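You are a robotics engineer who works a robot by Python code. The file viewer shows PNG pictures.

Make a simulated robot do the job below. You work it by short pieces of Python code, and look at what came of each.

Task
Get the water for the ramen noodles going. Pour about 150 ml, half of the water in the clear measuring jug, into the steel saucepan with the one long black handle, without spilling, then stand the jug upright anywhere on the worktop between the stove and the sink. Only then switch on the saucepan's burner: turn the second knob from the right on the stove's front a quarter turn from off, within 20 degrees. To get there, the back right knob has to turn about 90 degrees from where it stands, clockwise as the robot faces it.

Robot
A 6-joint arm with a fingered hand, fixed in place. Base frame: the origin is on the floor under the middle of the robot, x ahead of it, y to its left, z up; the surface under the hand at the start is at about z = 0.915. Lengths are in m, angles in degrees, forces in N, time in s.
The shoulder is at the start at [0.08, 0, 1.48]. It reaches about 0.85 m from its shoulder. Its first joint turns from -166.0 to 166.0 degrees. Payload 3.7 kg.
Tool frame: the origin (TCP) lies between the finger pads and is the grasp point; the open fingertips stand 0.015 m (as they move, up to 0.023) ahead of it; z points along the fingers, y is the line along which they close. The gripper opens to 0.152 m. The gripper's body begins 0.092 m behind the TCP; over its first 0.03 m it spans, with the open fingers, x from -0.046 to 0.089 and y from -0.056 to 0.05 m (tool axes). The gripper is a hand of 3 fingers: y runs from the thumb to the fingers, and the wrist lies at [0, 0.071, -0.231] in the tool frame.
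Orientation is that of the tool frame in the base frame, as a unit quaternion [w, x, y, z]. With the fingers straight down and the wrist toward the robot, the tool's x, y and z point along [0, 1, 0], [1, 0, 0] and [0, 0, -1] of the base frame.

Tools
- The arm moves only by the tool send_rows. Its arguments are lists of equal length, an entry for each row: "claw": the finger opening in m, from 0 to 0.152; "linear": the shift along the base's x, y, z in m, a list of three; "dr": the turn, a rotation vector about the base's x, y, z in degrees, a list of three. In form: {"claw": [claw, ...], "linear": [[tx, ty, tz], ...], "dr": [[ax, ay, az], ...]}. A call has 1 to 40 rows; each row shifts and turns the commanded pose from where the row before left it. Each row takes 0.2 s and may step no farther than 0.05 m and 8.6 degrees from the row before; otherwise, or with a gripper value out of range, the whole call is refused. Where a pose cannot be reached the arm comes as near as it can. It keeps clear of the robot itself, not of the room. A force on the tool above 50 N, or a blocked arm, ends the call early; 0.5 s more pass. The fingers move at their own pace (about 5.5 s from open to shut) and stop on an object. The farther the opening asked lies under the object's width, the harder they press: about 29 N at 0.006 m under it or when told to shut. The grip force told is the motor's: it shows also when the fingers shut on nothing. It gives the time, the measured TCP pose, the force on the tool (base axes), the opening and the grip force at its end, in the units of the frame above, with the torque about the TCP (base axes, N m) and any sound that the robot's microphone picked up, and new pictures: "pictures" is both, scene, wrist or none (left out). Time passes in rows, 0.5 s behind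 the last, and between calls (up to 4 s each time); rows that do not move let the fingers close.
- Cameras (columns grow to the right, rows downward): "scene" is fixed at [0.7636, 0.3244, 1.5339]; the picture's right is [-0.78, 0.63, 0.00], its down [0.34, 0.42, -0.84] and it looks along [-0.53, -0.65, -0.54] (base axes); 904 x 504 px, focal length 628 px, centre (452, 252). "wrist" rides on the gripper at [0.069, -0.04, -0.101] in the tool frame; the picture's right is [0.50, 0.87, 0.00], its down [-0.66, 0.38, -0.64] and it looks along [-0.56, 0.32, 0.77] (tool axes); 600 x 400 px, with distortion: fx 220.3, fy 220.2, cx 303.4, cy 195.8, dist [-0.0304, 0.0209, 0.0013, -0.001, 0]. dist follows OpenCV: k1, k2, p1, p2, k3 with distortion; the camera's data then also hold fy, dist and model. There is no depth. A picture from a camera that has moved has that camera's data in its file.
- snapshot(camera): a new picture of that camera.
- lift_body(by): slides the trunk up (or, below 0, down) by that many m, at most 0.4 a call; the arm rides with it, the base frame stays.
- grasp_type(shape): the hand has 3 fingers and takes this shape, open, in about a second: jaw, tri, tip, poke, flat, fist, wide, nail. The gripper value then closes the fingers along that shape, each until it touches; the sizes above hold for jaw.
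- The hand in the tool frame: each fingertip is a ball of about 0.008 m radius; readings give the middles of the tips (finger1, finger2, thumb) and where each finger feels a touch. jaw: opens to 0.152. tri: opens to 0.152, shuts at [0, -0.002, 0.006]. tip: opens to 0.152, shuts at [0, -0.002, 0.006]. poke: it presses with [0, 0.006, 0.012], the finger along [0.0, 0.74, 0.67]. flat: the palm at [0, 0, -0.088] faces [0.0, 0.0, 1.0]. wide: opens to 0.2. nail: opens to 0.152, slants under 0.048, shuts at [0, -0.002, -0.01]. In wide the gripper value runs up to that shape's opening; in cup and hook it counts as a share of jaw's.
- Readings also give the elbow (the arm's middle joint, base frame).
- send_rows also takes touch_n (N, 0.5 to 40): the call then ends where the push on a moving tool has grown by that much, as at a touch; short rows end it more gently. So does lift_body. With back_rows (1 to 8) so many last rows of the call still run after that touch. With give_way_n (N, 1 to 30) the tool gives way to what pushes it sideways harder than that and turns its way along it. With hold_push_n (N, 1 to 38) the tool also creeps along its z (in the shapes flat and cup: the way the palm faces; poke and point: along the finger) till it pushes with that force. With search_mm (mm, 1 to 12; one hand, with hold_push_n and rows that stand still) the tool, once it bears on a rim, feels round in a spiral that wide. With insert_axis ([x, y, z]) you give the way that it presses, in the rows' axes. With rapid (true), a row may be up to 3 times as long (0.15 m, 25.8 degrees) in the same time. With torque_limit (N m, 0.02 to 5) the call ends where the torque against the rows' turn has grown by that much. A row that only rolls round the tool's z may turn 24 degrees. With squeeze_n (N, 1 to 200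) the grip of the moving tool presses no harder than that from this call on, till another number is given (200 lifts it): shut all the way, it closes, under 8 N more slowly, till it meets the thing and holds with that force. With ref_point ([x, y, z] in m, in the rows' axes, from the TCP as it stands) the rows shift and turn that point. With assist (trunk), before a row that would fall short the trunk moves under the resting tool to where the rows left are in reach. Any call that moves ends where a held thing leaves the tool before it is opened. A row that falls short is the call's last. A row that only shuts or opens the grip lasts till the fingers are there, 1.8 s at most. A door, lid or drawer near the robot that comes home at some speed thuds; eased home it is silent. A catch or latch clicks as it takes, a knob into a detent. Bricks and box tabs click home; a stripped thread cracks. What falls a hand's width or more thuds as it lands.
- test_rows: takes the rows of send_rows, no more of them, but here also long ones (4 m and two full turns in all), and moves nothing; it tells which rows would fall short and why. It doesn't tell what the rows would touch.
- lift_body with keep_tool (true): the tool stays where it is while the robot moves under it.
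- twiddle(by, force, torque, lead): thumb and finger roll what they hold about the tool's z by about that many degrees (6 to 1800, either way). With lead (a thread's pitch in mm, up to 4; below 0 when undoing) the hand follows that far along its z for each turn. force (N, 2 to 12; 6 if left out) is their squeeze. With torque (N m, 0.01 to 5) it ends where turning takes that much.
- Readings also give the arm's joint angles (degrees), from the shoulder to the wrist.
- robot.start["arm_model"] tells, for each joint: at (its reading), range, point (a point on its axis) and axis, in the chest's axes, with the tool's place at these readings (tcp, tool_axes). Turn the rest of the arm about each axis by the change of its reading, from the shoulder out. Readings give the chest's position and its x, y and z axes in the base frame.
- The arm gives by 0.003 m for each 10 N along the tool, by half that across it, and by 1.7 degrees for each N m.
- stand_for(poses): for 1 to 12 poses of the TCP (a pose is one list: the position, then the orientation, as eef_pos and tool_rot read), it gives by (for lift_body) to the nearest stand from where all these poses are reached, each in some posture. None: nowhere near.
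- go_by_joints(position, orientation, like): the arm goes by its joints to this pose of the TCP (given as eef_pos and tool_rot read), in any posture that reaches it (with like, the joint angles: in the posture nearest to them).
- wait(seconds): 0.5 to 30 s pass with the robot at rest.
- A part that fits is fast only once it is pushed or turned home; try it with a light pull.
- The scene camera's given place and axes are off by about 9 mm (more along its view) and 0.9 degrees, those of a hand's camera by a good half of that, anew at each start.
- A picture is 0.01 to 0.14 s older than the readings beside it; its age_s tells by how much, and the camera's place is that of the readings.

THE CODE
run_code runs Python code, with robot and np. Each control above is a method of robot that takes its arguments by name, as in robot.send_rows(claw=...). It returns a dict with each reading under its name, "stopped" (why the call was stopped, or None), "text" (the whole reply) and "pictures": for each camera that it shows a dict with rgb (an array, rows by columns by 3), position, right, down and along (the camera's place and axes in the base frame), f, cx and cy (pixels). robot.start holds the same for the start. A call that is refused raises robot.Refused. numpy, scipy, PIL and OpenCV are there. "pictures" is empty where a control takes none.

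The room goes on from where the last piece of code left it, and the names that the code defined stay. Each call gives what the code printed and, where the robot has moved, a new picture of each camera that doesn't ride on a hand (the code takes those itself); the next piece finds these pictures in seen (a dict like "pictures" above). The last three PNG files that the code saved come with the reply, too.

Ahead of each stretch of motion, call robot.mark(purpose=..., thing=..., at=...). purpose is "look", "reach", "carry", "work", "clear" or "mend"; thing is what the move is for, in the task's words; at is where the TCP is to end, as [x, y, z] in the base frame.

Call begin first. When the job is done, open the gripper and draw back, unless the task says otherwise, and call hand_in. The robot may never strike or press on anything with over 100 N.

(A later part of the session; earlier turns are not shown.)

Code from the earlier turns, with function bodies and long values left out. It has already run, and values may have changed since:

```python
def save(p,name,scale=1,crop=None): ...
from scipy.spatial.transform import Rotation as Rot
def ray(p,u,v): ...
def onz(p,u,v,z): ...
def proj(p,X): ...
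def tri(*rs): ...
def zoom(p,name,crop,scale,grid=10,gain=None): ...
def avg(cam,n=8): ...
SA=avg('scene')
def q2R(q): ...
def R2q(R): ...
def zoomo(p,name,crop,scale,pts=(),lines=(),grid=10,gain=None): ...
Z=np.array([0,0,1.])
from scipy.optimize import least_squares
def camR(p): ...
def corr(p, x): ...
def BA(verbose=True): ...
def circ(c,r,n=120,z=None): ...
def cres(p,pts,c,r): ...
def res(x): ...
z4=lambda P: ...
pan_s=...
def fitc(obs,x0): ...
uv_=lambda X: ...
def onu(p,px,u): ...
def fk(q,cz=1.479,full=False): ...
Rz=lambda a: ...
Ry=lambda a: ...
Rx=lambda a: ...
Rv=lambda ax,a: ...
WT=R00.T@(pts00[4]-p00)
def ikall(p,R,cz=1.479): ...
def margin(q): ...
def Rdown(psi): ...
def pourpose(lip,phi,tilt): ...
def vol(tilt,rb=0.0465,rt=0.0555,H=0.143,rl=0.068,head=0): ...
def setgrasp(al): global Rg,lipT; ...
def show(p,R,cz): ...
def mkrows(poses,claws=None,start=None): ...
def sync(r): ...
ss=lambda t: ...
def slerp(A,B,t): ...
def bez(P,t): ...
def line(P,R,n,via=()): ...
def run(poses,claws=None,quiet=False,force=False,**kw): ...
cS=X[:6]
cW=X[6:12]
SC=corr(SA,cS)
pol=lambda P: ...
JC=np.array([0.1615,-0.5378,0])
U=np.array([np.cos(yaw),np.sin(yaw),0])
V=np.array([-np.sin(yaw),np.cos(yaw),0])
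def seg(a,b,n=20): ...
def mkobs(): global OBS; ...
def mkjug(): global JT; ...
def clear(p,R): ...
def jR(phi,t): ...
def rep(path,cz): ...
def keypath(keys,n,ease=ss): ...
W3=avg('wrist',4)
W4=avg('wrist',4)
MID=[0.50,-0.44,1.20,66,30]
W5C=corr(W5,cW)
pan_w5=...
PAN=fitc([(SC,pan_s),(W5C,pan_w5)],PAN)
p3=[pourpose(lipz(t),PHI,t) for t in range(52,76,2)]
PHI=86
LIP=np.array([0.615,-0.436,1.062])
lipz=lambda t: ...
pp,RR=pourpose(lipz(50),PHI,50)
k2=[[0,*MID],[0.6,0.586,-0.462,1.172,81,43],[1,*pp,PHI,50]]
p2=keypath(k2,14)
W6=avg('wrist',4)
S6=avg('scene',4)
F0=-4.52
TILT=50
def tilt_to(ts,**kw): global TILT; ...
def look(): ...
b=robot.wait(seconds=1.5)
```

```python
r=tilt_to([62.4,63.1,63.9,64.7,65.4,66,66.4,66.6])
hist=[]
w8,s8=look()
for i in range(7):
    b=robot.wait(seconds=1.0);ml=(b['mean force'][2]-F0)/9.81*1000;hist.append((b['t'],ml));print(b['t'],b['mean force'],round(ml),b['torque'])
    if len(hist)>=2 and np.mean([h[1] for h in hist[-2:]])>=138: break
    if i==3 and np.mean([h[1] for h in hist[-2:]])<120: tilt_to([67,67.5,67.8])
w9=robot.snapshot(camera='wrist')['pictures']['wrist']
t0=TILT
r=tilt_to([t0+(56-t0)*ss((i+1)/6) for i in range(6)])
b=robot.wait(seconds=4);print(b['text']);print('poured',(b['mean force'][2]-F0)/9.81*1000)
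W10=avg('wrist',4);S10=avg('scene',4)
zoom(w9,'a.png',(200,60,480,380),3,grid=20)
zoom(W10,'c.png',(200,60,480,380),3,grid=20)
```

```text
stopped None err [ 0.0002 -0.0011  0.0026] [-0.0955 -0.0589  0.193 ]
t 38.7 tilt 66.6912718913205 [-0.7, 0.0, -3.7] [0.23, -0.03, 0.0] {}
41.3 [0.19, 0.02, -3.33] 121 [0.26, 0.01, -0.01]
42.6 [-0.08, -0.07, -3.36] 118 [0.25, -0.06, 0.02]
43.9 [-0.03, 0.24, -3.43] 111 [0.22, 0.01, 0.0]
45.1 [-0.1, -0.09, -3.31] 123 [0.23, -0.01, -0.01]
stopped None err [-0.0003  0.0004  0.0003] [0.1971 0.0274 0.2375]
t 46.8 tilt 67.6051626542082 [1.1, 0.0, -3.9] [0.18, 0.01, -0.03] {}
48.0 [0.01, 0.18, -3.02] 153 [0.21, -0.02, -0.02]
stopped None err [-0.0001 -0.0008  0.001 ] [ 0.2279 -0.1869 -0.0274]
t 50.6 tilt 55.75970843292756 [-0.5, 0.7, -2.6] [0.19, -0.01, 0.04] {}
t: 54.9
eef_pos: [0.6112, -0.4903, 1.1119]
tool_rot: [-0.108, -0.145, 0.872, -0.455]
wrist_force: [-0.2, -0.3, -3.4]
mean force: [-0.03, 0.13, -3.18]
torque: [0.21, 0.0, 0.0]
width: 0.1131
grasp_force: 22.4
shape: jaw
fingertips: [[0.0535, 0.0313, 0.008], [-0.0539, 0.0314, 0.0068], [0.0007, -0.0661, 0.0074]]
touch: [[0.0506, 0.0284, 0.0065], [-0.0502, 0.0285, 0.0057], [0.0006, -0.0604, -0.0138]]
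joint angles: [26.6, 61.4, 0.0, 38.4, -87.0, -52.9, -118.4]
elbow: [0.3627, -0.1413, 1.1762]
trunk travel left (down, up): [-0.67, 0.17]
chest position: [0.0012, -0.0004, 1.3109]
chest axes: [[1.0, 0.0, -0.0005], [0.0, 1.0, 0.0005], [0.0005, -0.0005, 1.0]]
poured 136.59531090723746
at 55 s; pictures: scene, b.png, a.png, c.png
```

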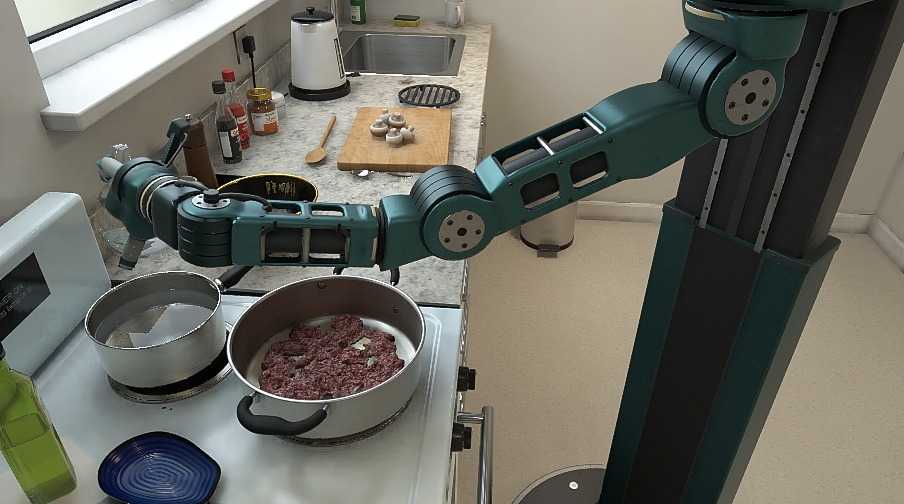

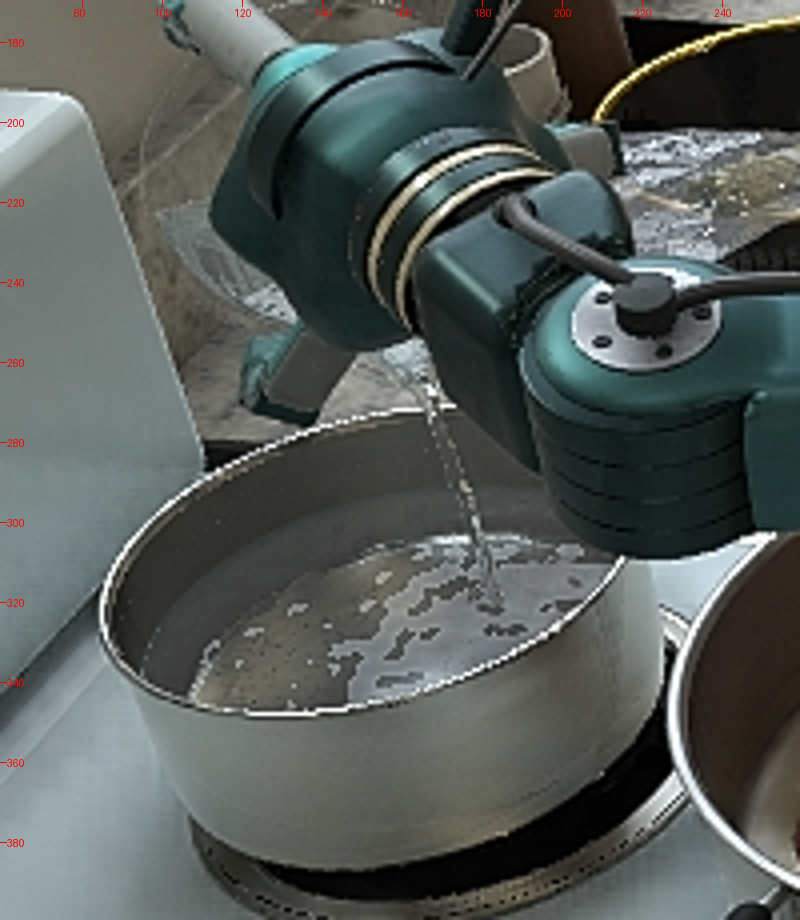

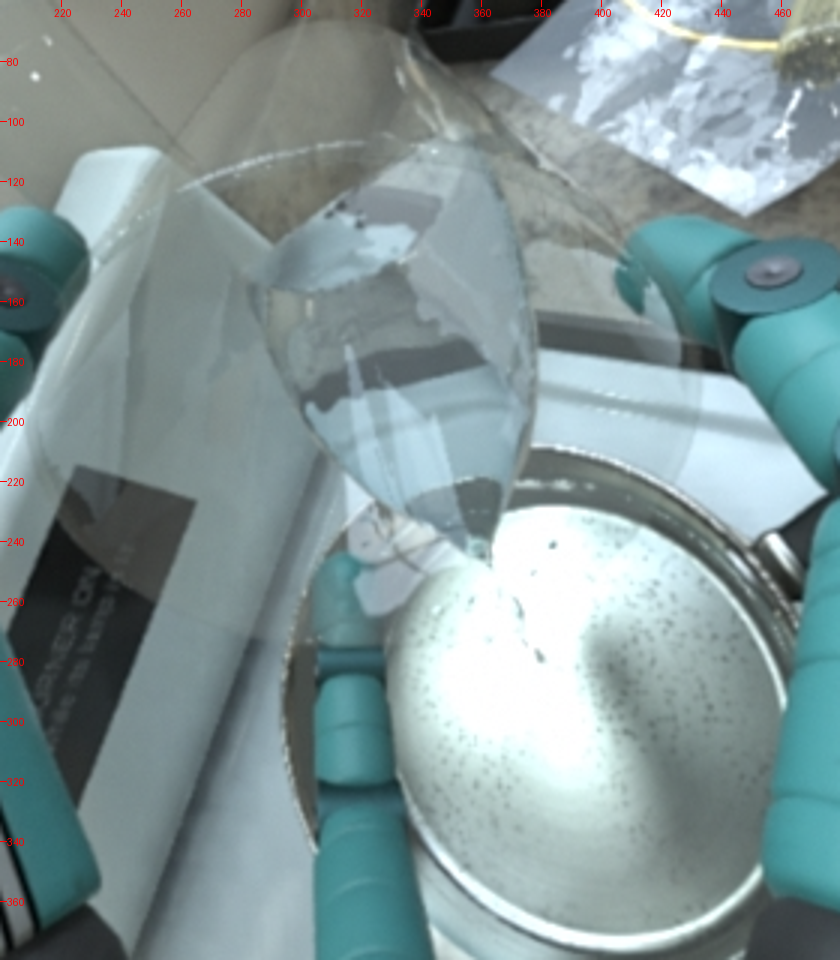

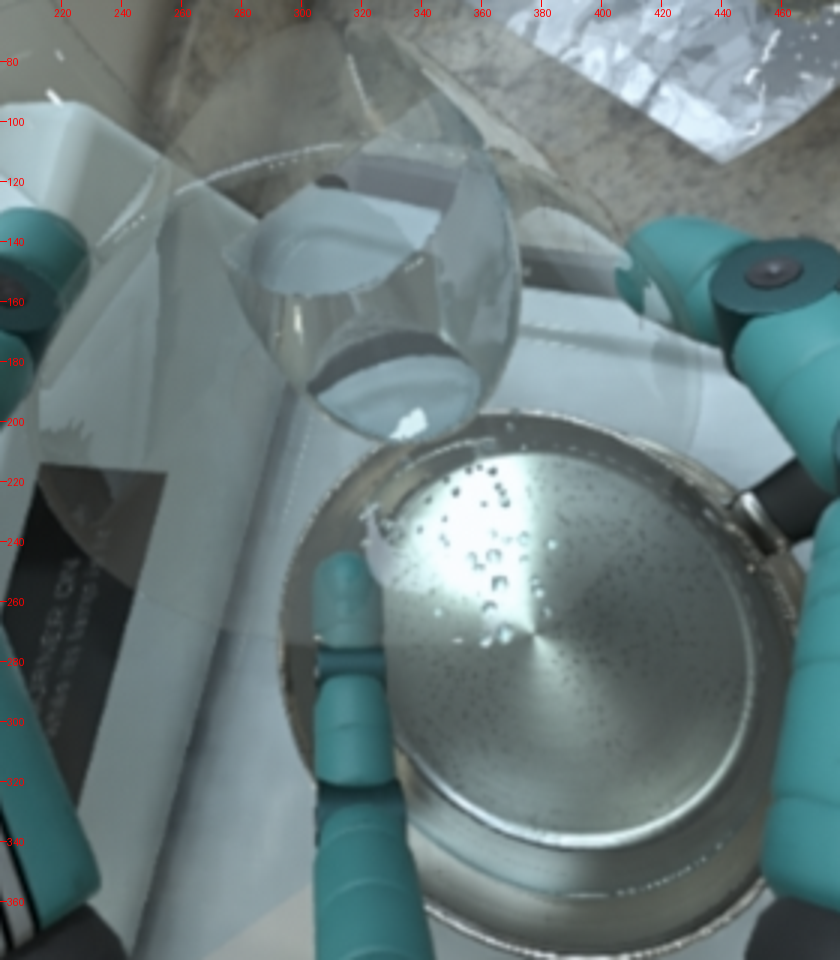

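```python
zoom(W4,'a.png',(245,55,395,230),6)
zoom(W6,'b.png',(245,55,395,230),6,gain=(40,200))
zoom(W10,'c.png',(245,55,395,230),6,gain=(40,200))
```

```text
at 55 s; pictures: a.png, b.png, c.png
```

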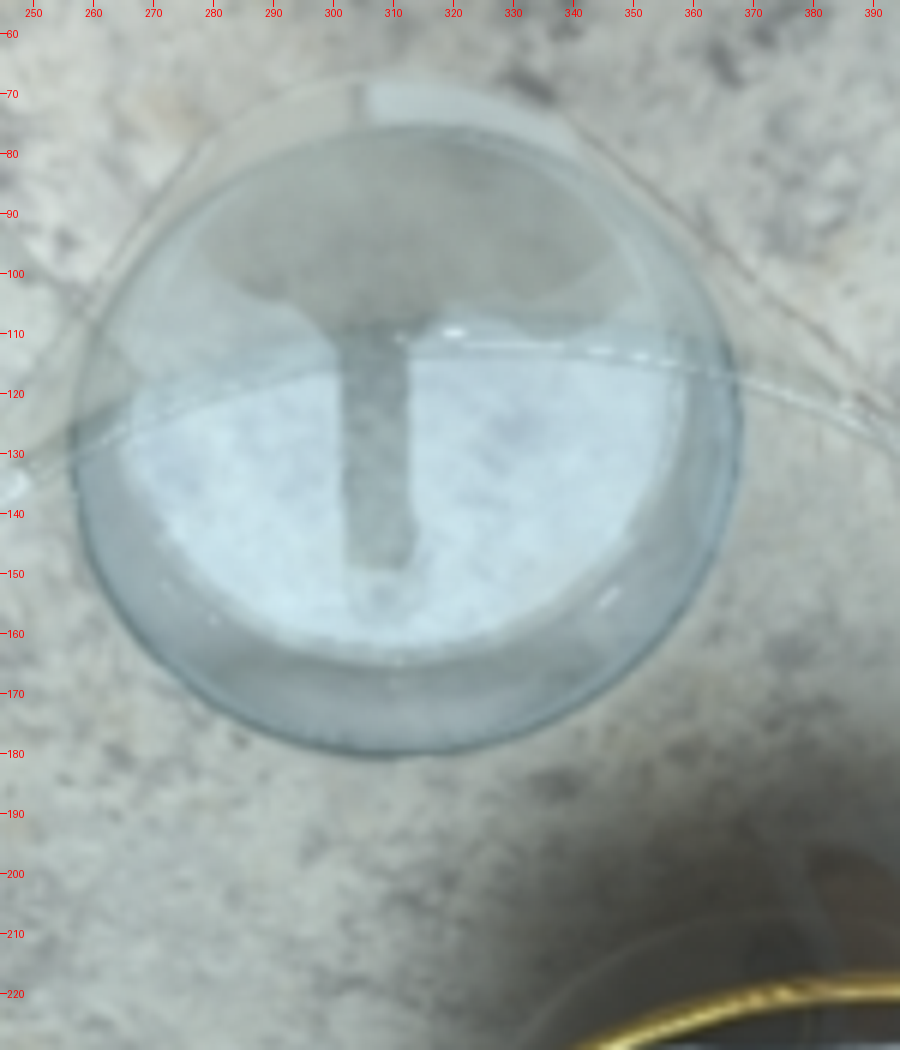

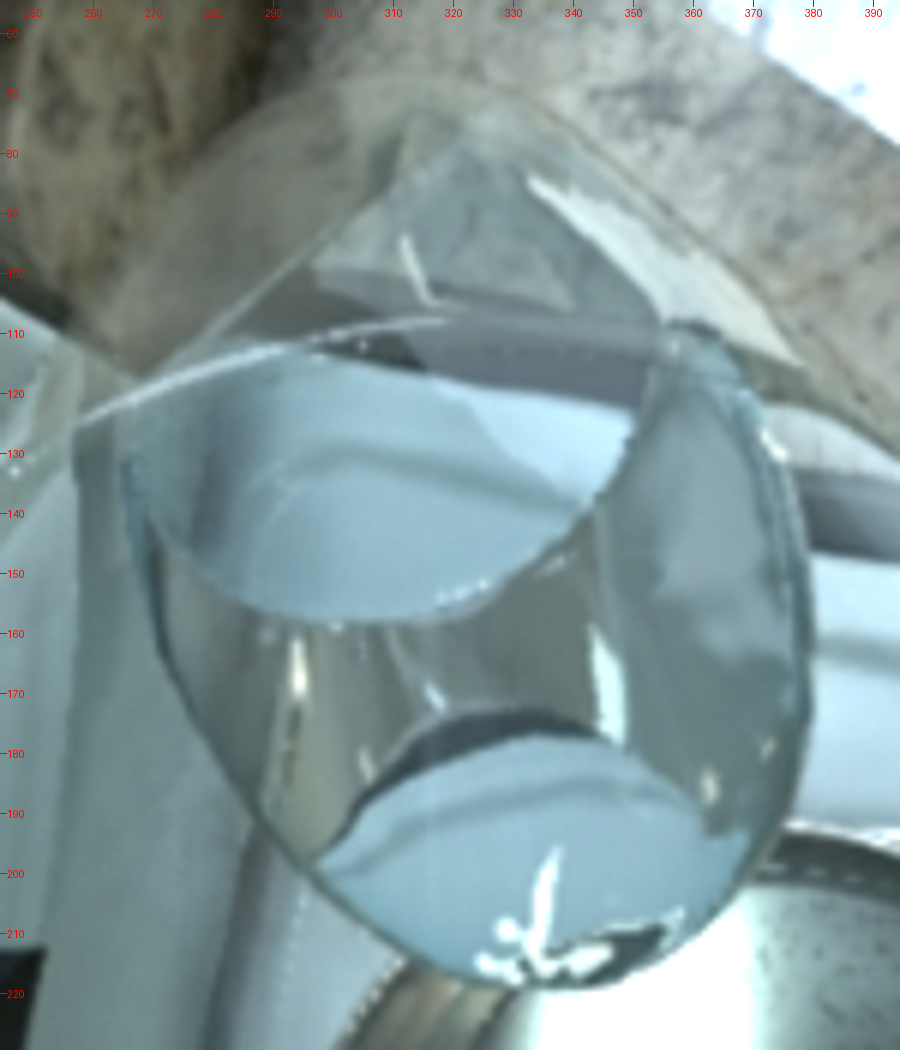

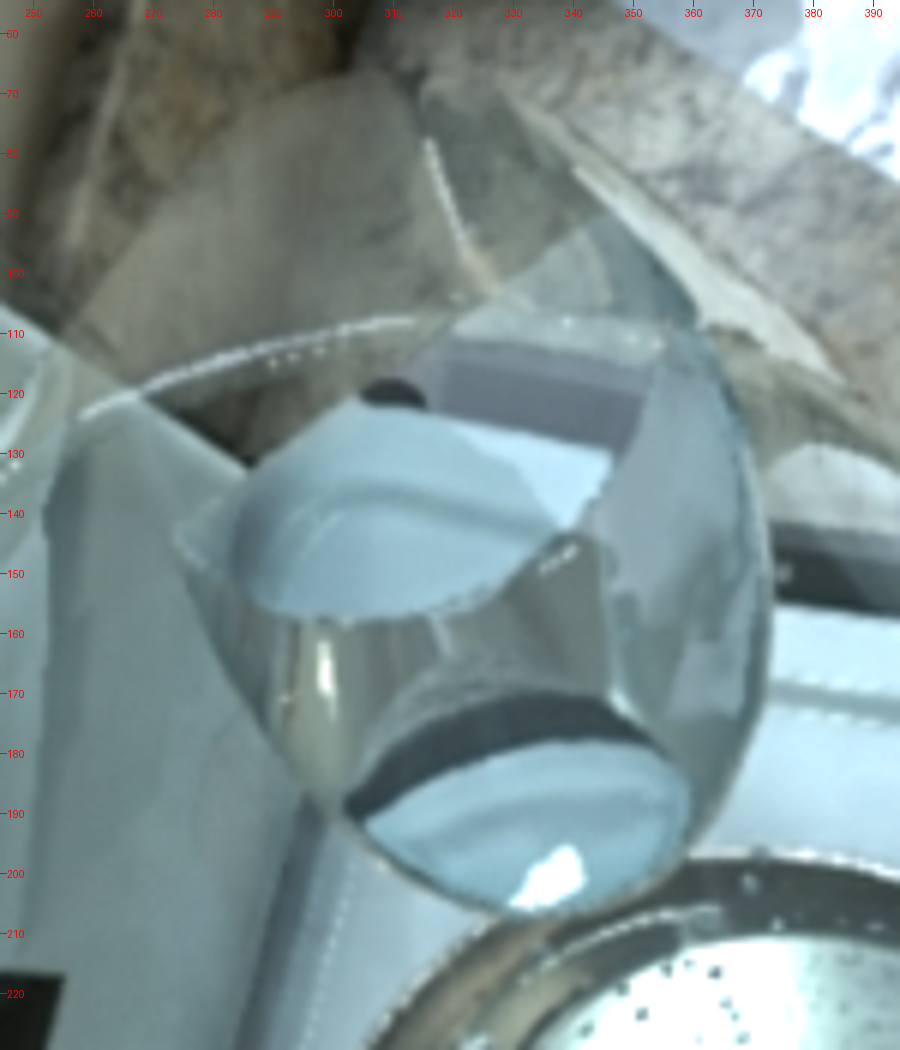

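```python
ob={'6':dict(p=corr(W6,cW),wall=[(264.5,134),(267.5,150),(271,163),(280,180),(295,199),(312,213.5),(325,218.5),(338,220),(352,216.5),(365,207),(374,194),(379.5,175),(380,155),(377.5,135),(368,115)],floor=[(268,118),(285,105),(300,93.5),(318,80)],rim=[(258,124),(280,114.5),(300,109.3),(316,107.3),(210,195),(220,232),(245,254),(280,270),(433.5,185),(421,147)]),
'10':dict(p=corr(W10,cW),wall=[(274,147),(279,161),(288,177),(300,191.5),(315,202.5),(334,207.5),(348,204.5),(360,196),(369,180),(373,160),(371.5,138),(366,120),(357,102)],floor=[(275,141),(288,131),(304,120),(320,108.5),(343,91.5)],rim=[]),
'4':dict(p=corr(W4,cW),wall=[(256,128),(368.3,126),(310,181),(314,75),(270,164),(350,165),(272,91),(349,88)],floor=[],rim=[(320,107.5),(209.5,195),(433,185),(257,125),(260,264)])}
W3C=corr(W3,cW)
Rcj0=camR(W3C);tcj0=np.array(W3C['position'])-np.r_[JC[:2],1.062]   # camera in jug frame (origin rim centre)
def model(x,k):
    d=x[0:5] if k!='4' else x[5:10]
    Rj=Rot.from_rotvec([d[3],d[4],0]).as_matrix();Rc=Rj@Rcj0;tc=Rj@tcj0+d[:3]
    q=dict(ob[k]['p']);up=Rc@camR(q).T@Z;q['position']=tc;q['right'],q['down'],q['along']=Rc.T
    return q,up
def cdist(uv,pts):
    out=[]
    for q in pts:
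        i=np.linalg.norm(uv[1:-1]-q,axis=1).argmin()+1;t=uv[i+1]-uv[i-1];t/=np.linalg.norm(t);e=q-uv[i];out.append(t[0]*e[1]-t[1]*e[0])
    return out
def res(x):
    rb,rt,H=x[10:13];r=[]
    for j,k in enumerate(ob):
        q,n=model(x,k);h=x[13+j];th=np.linspace(0,2*np.pi,900);kk=(rt-rb)/H
        a=n[0]*np.cos(th)+n[1]*np.sin(th);z=(h-a*rt)/(a*kk+n[2]);rr=rt+kk*z
        r+=cdist(proj(q,np.stack([rr*np.cos(th),rr*np.sin(th),z],1)),ob[k]['wall'])
        if ob[k]['floor']:
            m=np.hypot(n[0],n[1]);e=np.r_[n[:2]/m,0];c=e*(h+n[2]*H)/m-Z*H
            r+=cdist(proj(q,c+np.linspace(-.06,.06,200)[:,None]*np.cross(Z,e)),ob[k]['floor'])
        if ob[k]['rim']: r+=list(0.5*np.array(cdist(proj(q,circ((0,0,0),rt+0.002,900)),ob[k]['rim'])))
    return np.r_[r,x[0:3]/.003,x[3:5]/.04,x[5:8]/.002,x[8:10]/.01,(rt-0.057)/.001,(H-.143)/.003]
def volume(x,k,j):
    rb,rt,H=x[10:13];q,n=model(x,k);zz=np.linspace(-H,0,3000);r=rt+(rt-rb)/H*zz;m=max(np.hypot(n[0],n[1]),1e-6)
    c=np.clip(-(x[13+j]-n[2]*zz)/m/r,-1,1);return np.trapezoid(r*r*(np.arccos(c)-c*np.sqrt(1-c*c)),zz)*1e6,np.degrees(np.arccos(n[2]))
o=least_squares(res,np.r_[np.zeros(10),.047,.057,.143,-0.068,-0.075,-0.102],x_scale=0.01)
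print(o.x,np.round(o.fun,1));XJ=o.x
for j,k in enumerate(ob): print(k,volume(o.x,k,j))
zoom(S6,'a.png',(80,262,230,352),8,gain=(30,150));zoom(S10,'b.png',(80,262,230,352),8,gain=(30,150))
```

```text
[-0.0014 -0.0012  0.0019  0.0113 -0.0058 -0.0013 -0.0006  0.0015  0.009
  0.0016  0.048   0.0569  0.1395 -0.0687 -0.0751 -0.1028] [-0.2 -0.2  0.5 -0.1 -0.5  0.6  0.3  0.3 -0.1 -0.1  0.3  0.5  0.4  1.3
 -0.7  0.9  0.  -0.7 -1.7  0.1  0.1  0.1  0.  -0.8 -0.  -0.6  0.1  0.3
  0.3  0.4  0.7  0.7  0.6  0.3 -0.6 -1.2 -0.6 -0.2  0.4  0.5 -0.3 -1.1
  1.1  1.2  0.3 -0.2 -0.6 -0.2  0.4  0.3 -0.3 -0.  -0.5  0.4 -0.7  0.4
 -0.8  0.3  0.2 -0.1 -0.5 -0.4  0.6  0.3 -0.1 -0.7 -0.3  0.7  0.9  0.2
 -0.1 -1.2]
6 (np.float64(275.3989919757182), np.float64(50.01818080829315))
10 (np.float64(145.14765475091653), np.float64(56.059263683606225))
4 (np.float64(279.16565018247394), np.float64(0.24267528352489748))
at 55 s; pictures: a.png, b.png
```

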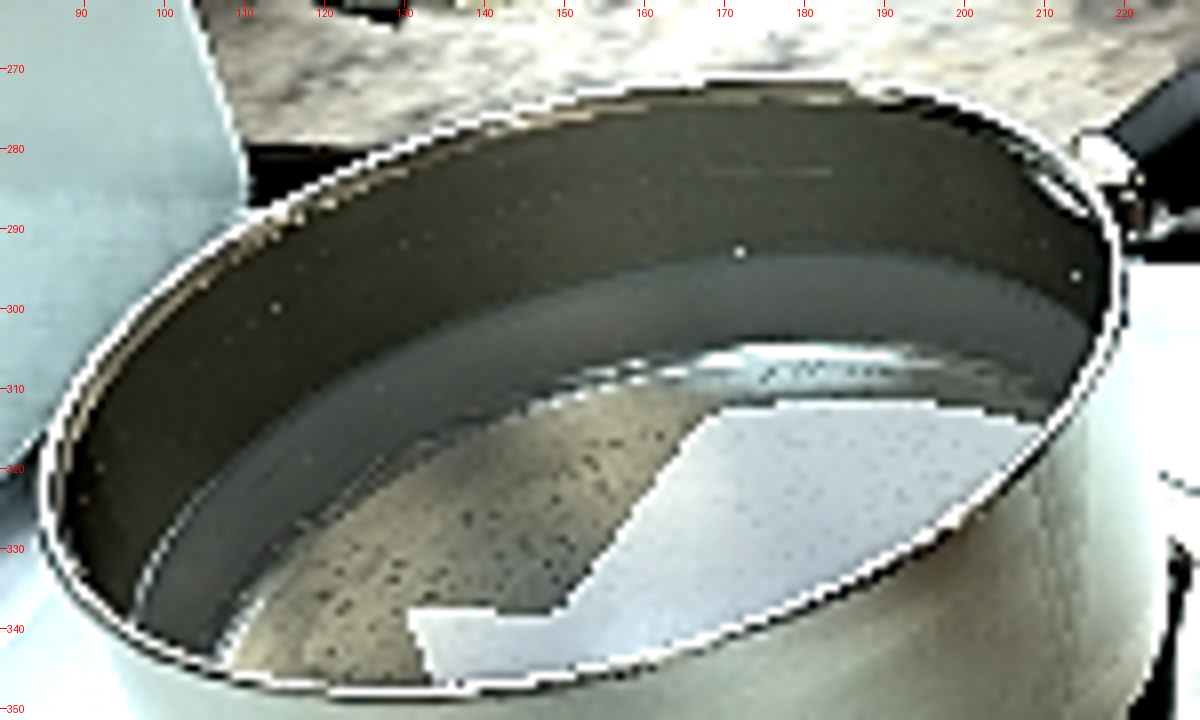

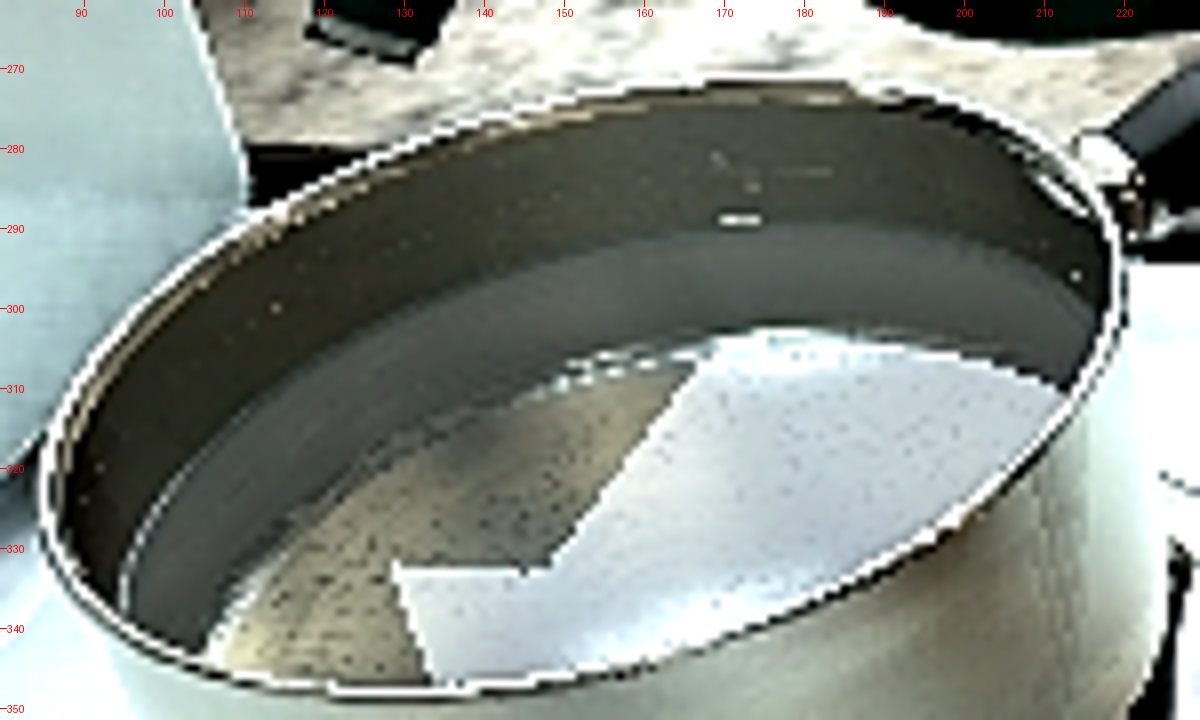

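```python
from scipy.ndimage import map_coordinates,gaussian_filter1d
W6C=corr(W6,cW)
pan_w6=[(293,262),(297,238),(312,216),(385,191.5),(410,197),(430,209),(462,255),(340,345),(365,357.5),(392,361),(420,356),(450,332),(299,298)]
PAN=fitc([(SC,pan_s),(W5C,pan_w5),(W6C,pan_w6)],PAN)
def prof(S,r):
    zs=np.arange(0.955,0.99,0.0002);th=np.radians(np.arange(-135,-55,1.))
    im=S['rgb'][...,2]/S['rgb'][...,0];im2=S['rgb'][...,2]
    out=[]
    for z in zs:
        uv=proj(SC,np.stack([PAN[0]+r*np.cos(th),PAN[1]+r*np.sin(th),np.full(len(th),z)],1))
        out.append(map_coordinates(im2,[uv[:,1],uv[:,0]],order=1).mean())
    g=-np.gradient(gaussian_filter1d(np.array(out),3));i=g.argmax();sl=slice(max(i-10,0),i+11)
    return (zs[sl]*g[sl]).sum()/g[sl].sum()
for r_ in (0.078,0.080,0.082):
    a,b_,c=prof(SA,r_),prof(S6,r_),prof(S10,r_);print(r_,a,b_,c,(c-b_)*np.pi*r_**2*1e6)
W10C=corr(W10,cW)
for px in [(395,357.5),(370,353),(352,343),(420,355),(435,348)]:
    P=onz(W10C,*px,c);print(np.hypot(*(P[:2]-PAN[:2])))
for px in [(395,379),(370,375),(345,361),(425,374),(445,361)]:
    P=onz(W10C,*px,PAN[2]);print('rim',np.hypot(*(P[:2]-PAN[:2])))
```

```text
[ 0.6401 -0.4321  1.0067  0.0838] [-1.7 -3.3 -1.6  0.6  0.   0.1 -0.2  0.8  1.7 -0.5 -0.1 -0.3 -0.3 -1.3
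  0.4 -0.6 -1.3 -0.9  1.   1.2  1.4  1.1  0.5  0.2  1.   1.2  1.6  1.3
 -1.4 -1.1  1.5  1.9  0.1  1.1  1.4  0.  -1.  -3.6  2.8]
code25:8: RuntimeWarning: divide by zero encountered in divide
  im=S['rgb'][...,2]/S['rgb'][...,0];im2=S['rgb'][...,2]
code25:8: RuntimeWarning: invalid value encountered in divide
  im=S['rgb'][...,2]/S['rgb'][...,0];im2=S['rgb'][...,2]
0.078 0.9703830441575693 0.9706161078544623 0.9792405277927062 164.84241671959734
0.08 0.9689846562090217 0.969333846663064 0.977799730690191 170.21669802089832
0.082 0.9676916578549513 0.9679273000614678 0.9762818247766254 176.4815565680679
0.07793666184080504
0.0785068976703359
0.077682567996904
0.07870622605307388
0.0788916949414065
rim 0.08076631381698943
rim 0.08128760083939418
rim 0.07979785114959236
rim 0.0805046998495332
rim 0.07989531770107056
at 55 s; pictures: none, as the robot has not moved
```

```python
def prof2(S,r,a0,a1):
    zs=np.arange(0.96,0.99,0.0002);th=np.radians(np.arange(a0,a1,.5))
    im=(S['rgb'][...,2]+1)/(S['rgb'][...,0]+1);im2=S['rgb'].mean(2);o1=[];o2=[]
    for z in zs:
        uv=proj(SC,np.stack([PAN[0]+r*np.cos(th),PAN[1]+r*np.sin(th),np.full(len(th),z)],1))
        o1.append(map_coordinates(im,[uv[:,1],uv[:,0]],order=1).mean());o2.append(map_coordinates(im2,[uv[:,1],uv[:,0]],order=1).mean())
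    f=lambda o:zs[5:-5][(-np.gradient(gaussian_filter1d(np.array(o),4)))[5:-5].argmax()]
    return np.array([f(o1),f(o2)])
for a0,a1 in [(-135,-115),(-115,-100),(-85,-70),(-70,-50)]:
    d=prof2(S10,.078,a0,a1)-prof2(S6,.078,a0,a1);print(a0,d,d*np.pi*.078**2*1e6)
print(proj(SC,np.array([[PAN[0],PAN[1]-.078,z] for z in (0.97,0.98)])))
```

```text
-135 [0.0066 0.0076] [126.1488 145.2622]
-115 [0.0066 0.0064] [126.1488 122.3261]
-85 [0.0064 0.0064] [122.3261 122.3261]
-70 [0.0066 0.0068] [126.1488 129.9715]
[[140.9669 300.8854]
 [139.2036 295.3755]]
at 55 s; pictures: none, as the robot has not moved
```

```python
robot.mark(purpose='work',thing='water from the measuring jug into the saucepan',at=pourpose(lipz(50),PHI,50)[0].tolist())
T1=68.9
ts=[56+(T1-56)*ss((i+1)/10) for i in range(10)]+[T1]*7+[T1+(50-T1)*ss((i+1)/9) for i in range(9)]
r=tilt_to(ts)
b=robot.wait(seconds=3);print(b['text']);print('poured',(b['mean force'][2]-F0)/9.81*1000)
W11=avg('wrist',4);S11=avg('scene',4)
zoom(W11,'a.png',(245,55,395,230),6,gain=(40,200))
zoom(S11,'b.png',(80,262,230,352),8,gain=(30,150))
for a0,a1 in [(-135,-115),(-115,-100),(-85,-70),(-70,-50)]:
    d=prof2(S11,.079,a0,a1)-prof2(S6,.079,a0,a1);print(a0,d,d*np.pi*.079**2*1e6)
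```

```text
stopped None err [0.001  0.0009 0.0022] [ 0.0044 -0.0973 -0.0302]
t 60.6 tilt 49.98886805864614 [-0.6, -0.8, -3.3] [0.21, -0.01, 0.01] {}
t: 63.6
eef_pos: [0.6116, -0.4927, 1.1158]
tool_rot: [-0.098, -0.149, 0.894, -0.411]
wrist_force: [0.1, 0.3, -3.6]
mean force: [-0.02, 0.15, -3.14]
torque: [0.19, -0.01, -0.01]
width: 0.1129
grasp_force: 22.0
shape: jaw
fingertips: [[0.0535, 0.0313, 0.008], [-0.0539, 0.0314, 0.0068], [0.0007, -0.0661, 0.0074]]
touch: [[0.0501, 0.0274, 0.0073], [-0.0498, 0.0293, 0.0061], [0.0011, -0.0614, -0.0142]]
joint angles: [27.8, 64.4, 0.0, 37.5, -78.0, -53.3, -124.1]
elbow: [0.3665, -0.1496, 1.1946]
trunk travel left (down, up): [-0.67, 0.17]
chest position: [0.0012, -0.0003, 1.3109]
chest axes: [[1.0, 0.0, -0.0005], [0.0, 1.0, 0.0005], [0.0005, -0.0005, 1.0]]
poured 140.67278287461767
-135 [0.0066 0.0098] [129.4041 192.1455]
-115 [0.0068 0.0072] [133.3254 141.1681]
-85 [0.007  0.0066] [137.2468 129.4041]
-70 [0.007  0.0068] [137.2468 133.3254]
at 64 s; pictures: scene, a.png, b.png
```

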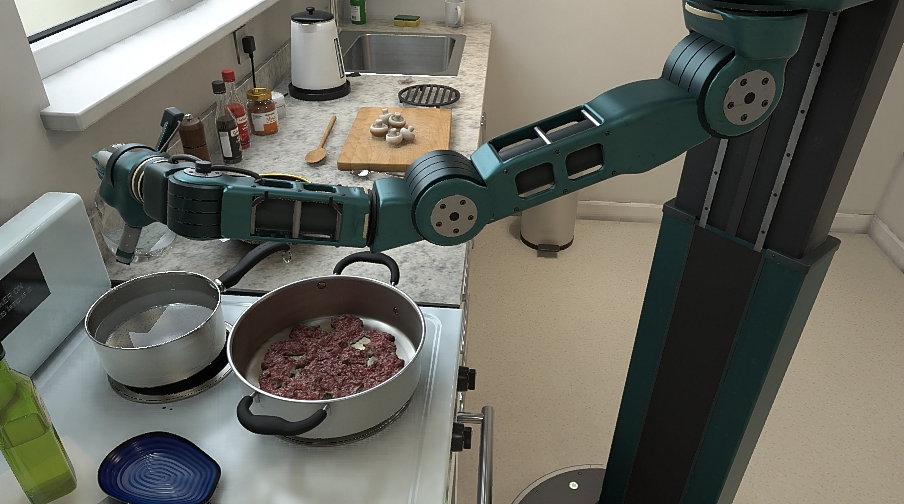

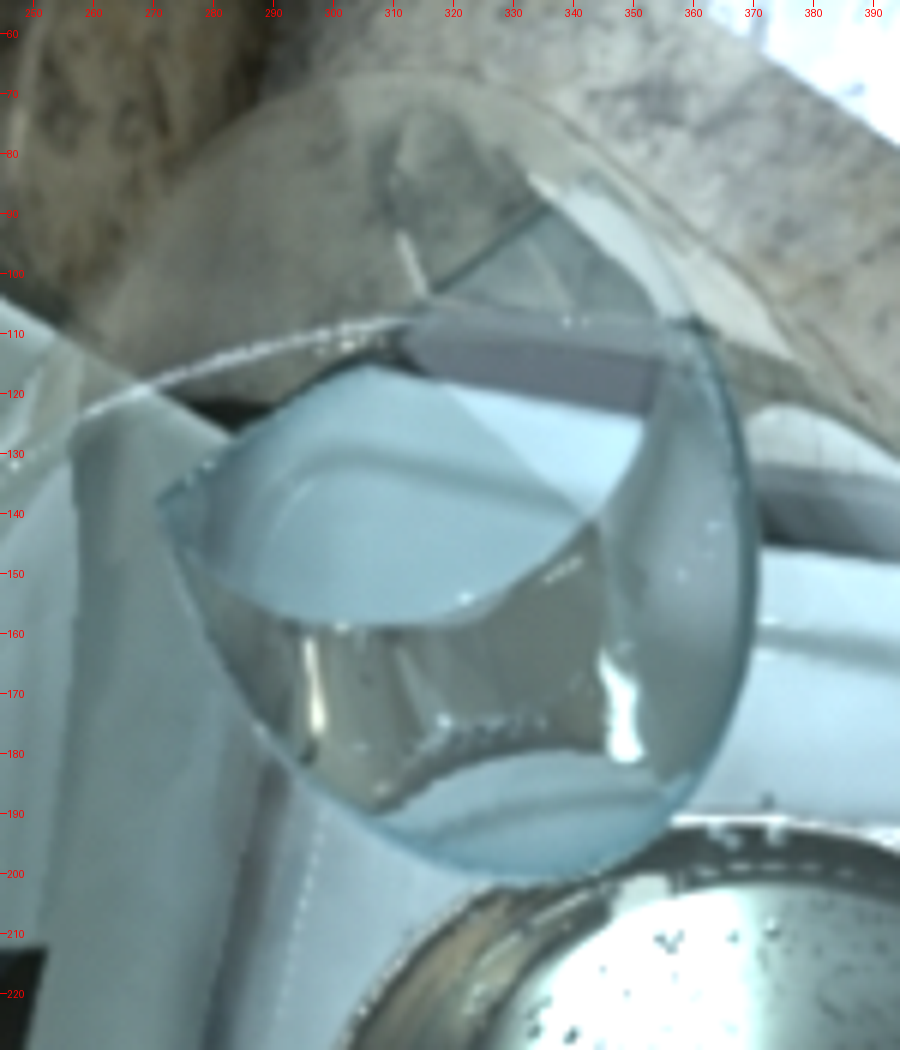

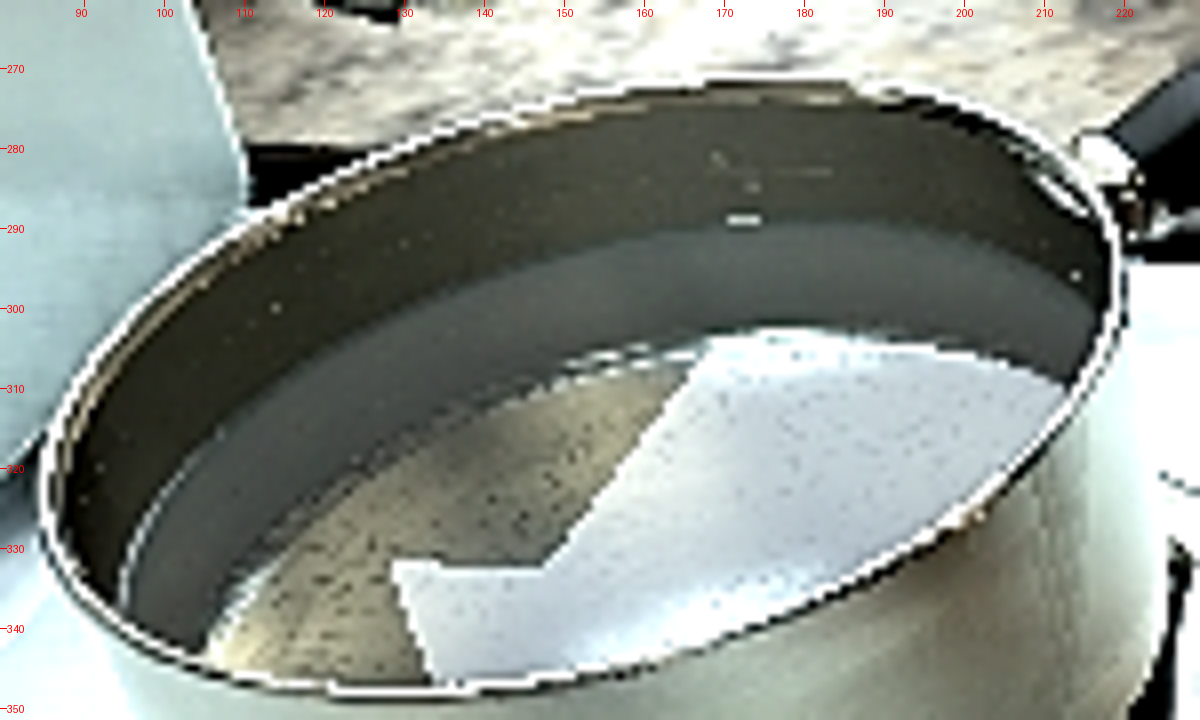

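```python
ob['11']=dict(p=corr(W11,cW),wall=[(271,142),(278,159),(287,175),(297,186),(310,196),(322,201),(335,202),(348,198),(359,188),(367,173),(371,153),(369.5,130),(363,111)],floor=[(272,136),(285,126),(300,115.5),(318,102.5),(335,89.5)],rim=[])
o=least_squares(res,np.r_[XJ,-0.085],x_scale=0.01)
for j,k in enumerate(ob): print(k,volume(o.x,k,j))
print(np.std(o.fun))
W12=avg('wrist',4);S12=avg('scene',4)
zoom(W11,'a.png',(280,150,480,370),5);zoom(W12,'b.png',(280,150,480,370),5)
zoom(S12,'c.png',(90,220,240,320),8)
```

```text
6 (np.float64(274.39041867186467), np.float64(49.93731491246801))
10 (np.float64(144.67191310733887), np.float64(55.97856742845986))
4 (np.float64(278.1727813428627), np.float64(0.18185778394859475))
11 (np.float64(151.60033025361568), np.float64(49.96163677358537))
0.567572850193084
at 64 s; pictures: a.png, b.png, c.png
```

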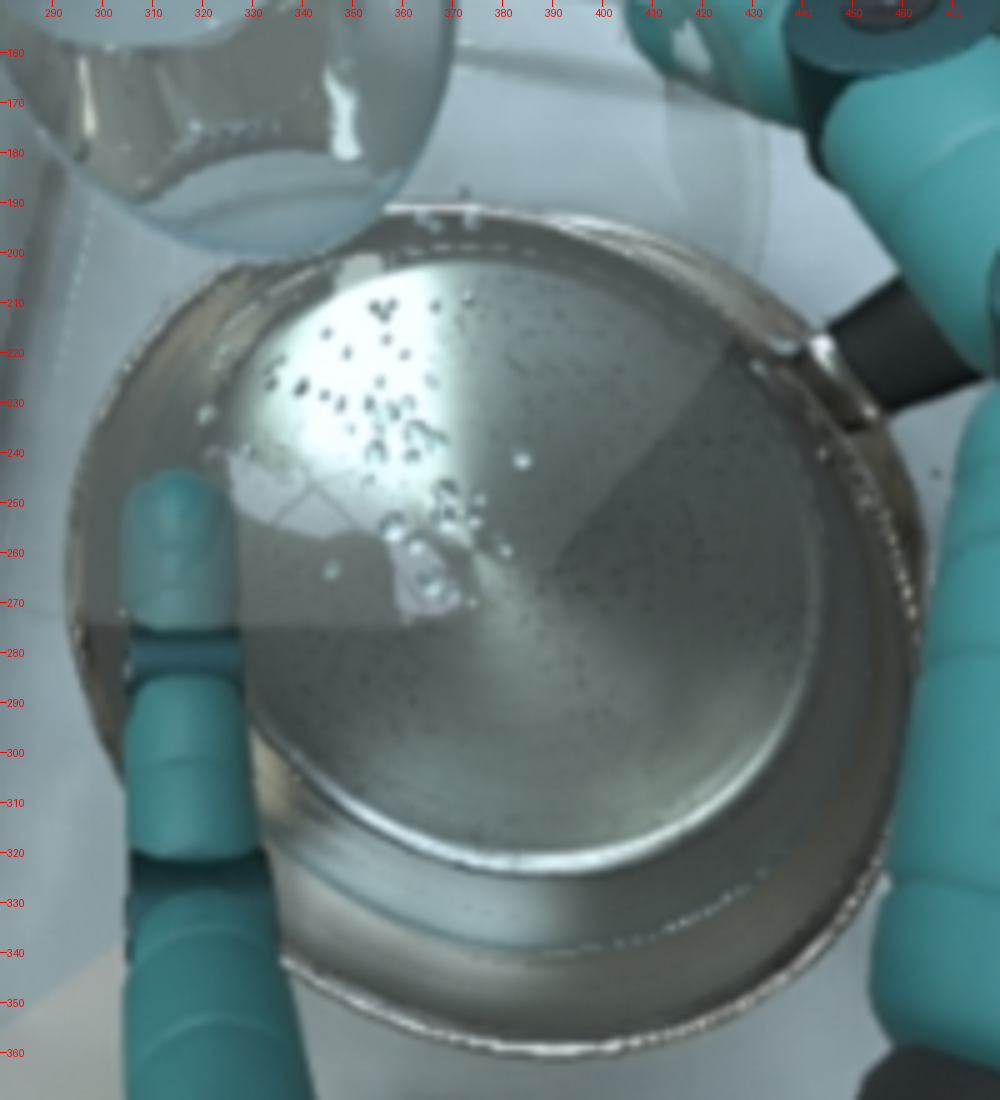

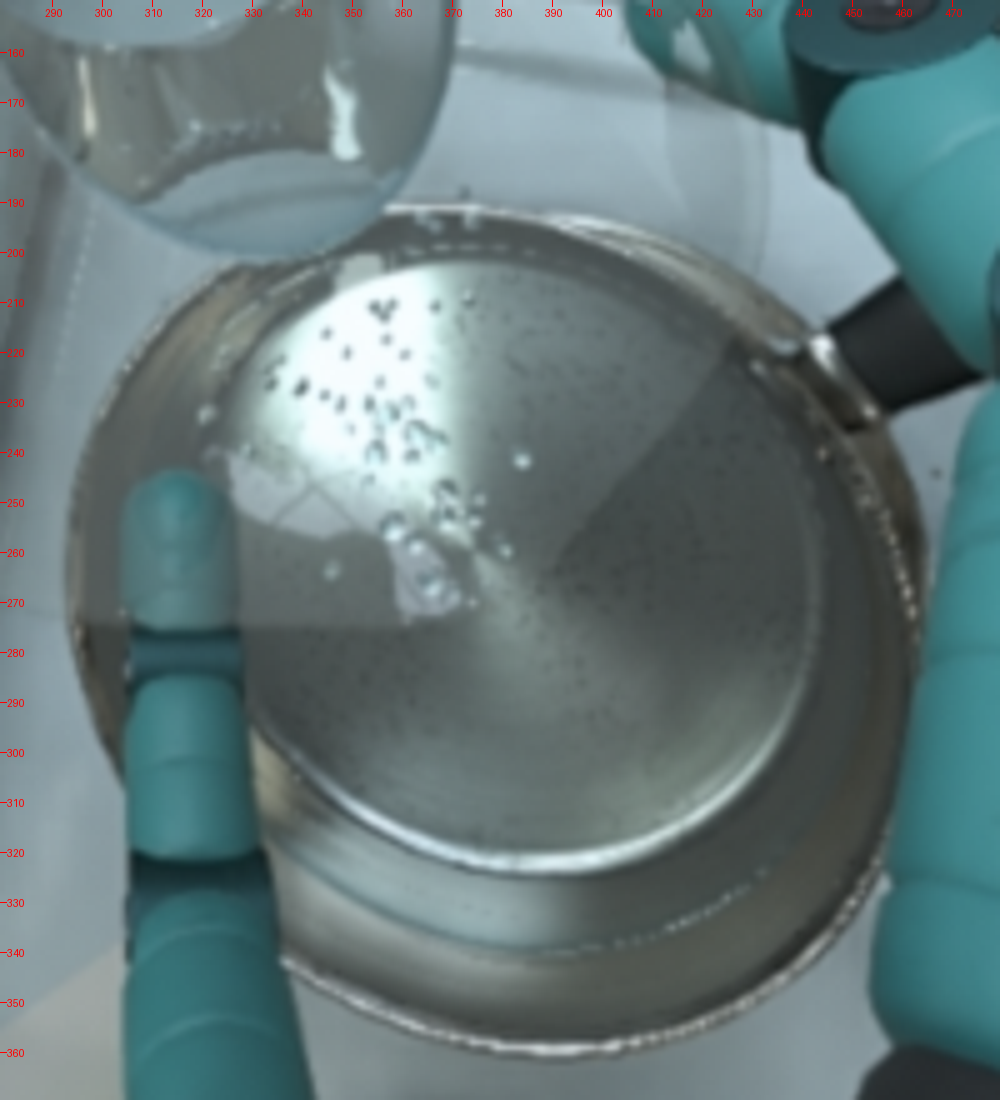

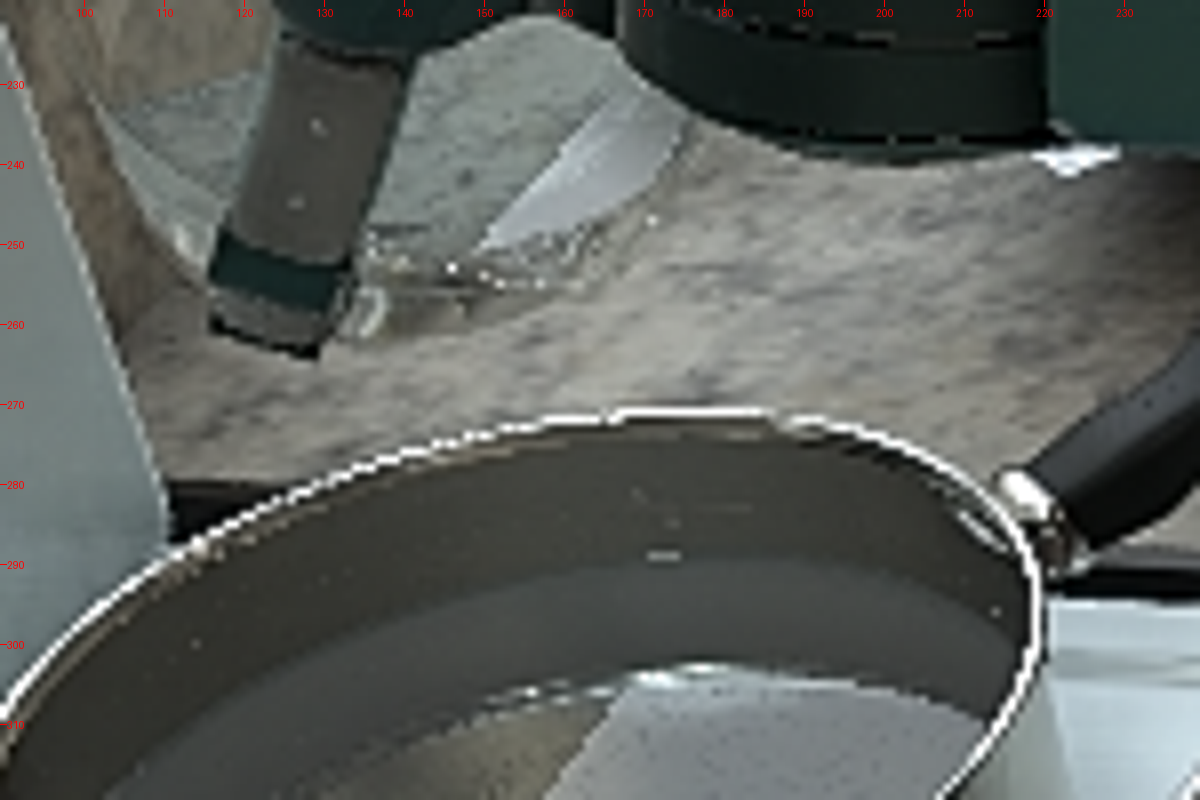

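```python
def Rknob(roll,pitch=0,yw=0):
    # z into the stove, y up at roll 0; roll>0 is clockwise as the robot faces it
    R=np.stack([np.cross(Z,U),Z,U],1)
    return Rz(yw)@Rv(V,pitch)@R@Rz(roll)
KN=U*0.335+V*0.19+Z*0.85;print(KN)
for roll in range(-120,121,30):
    R=Rknob(roll);p=KN-U*0.004
    print(roll,p+R@WT,show(p,R,1.479),show(p,R,1.40),robot.stand_for(poses=[[*map(float,p),*R2q(R)]])['text'],robot.stand_for(poses=[[*map(float,p-U*0.04),*R2q(R)]])['text'])
```

```text
[ 0.3714 -0.1019  0.85  ]
-120 [0.2485 0.1071 0.8146] [] [] by: -0.1 by: -0.2
-90 [0.2552 0.1138 0.85  ] [] [] by: -0.2 by: -0.3
-60 [0.2485 0.1071 0.8853] [] [] by: 0.0 by: 0.0
-30 [0.2302 0.0888 0.9113] [] [] by: 0.0 by: 0.0
0 [0.2053 0.0637 0.9208] [] [] by: 0.1 by: 0.1
30 [0.1803 0.0387 0.9113] [] [] by: None by: 0.1
60 [0.162  0.0203 0.8854] [] [] by: None by: 0.0
90 [0.1553 0.0136 0.85  ] [] [] by: 0.1 by: 0.1
120 [0.162  0.0203 0.8147] [] [] by: None by: None
at 64 s; pictures: scene
```

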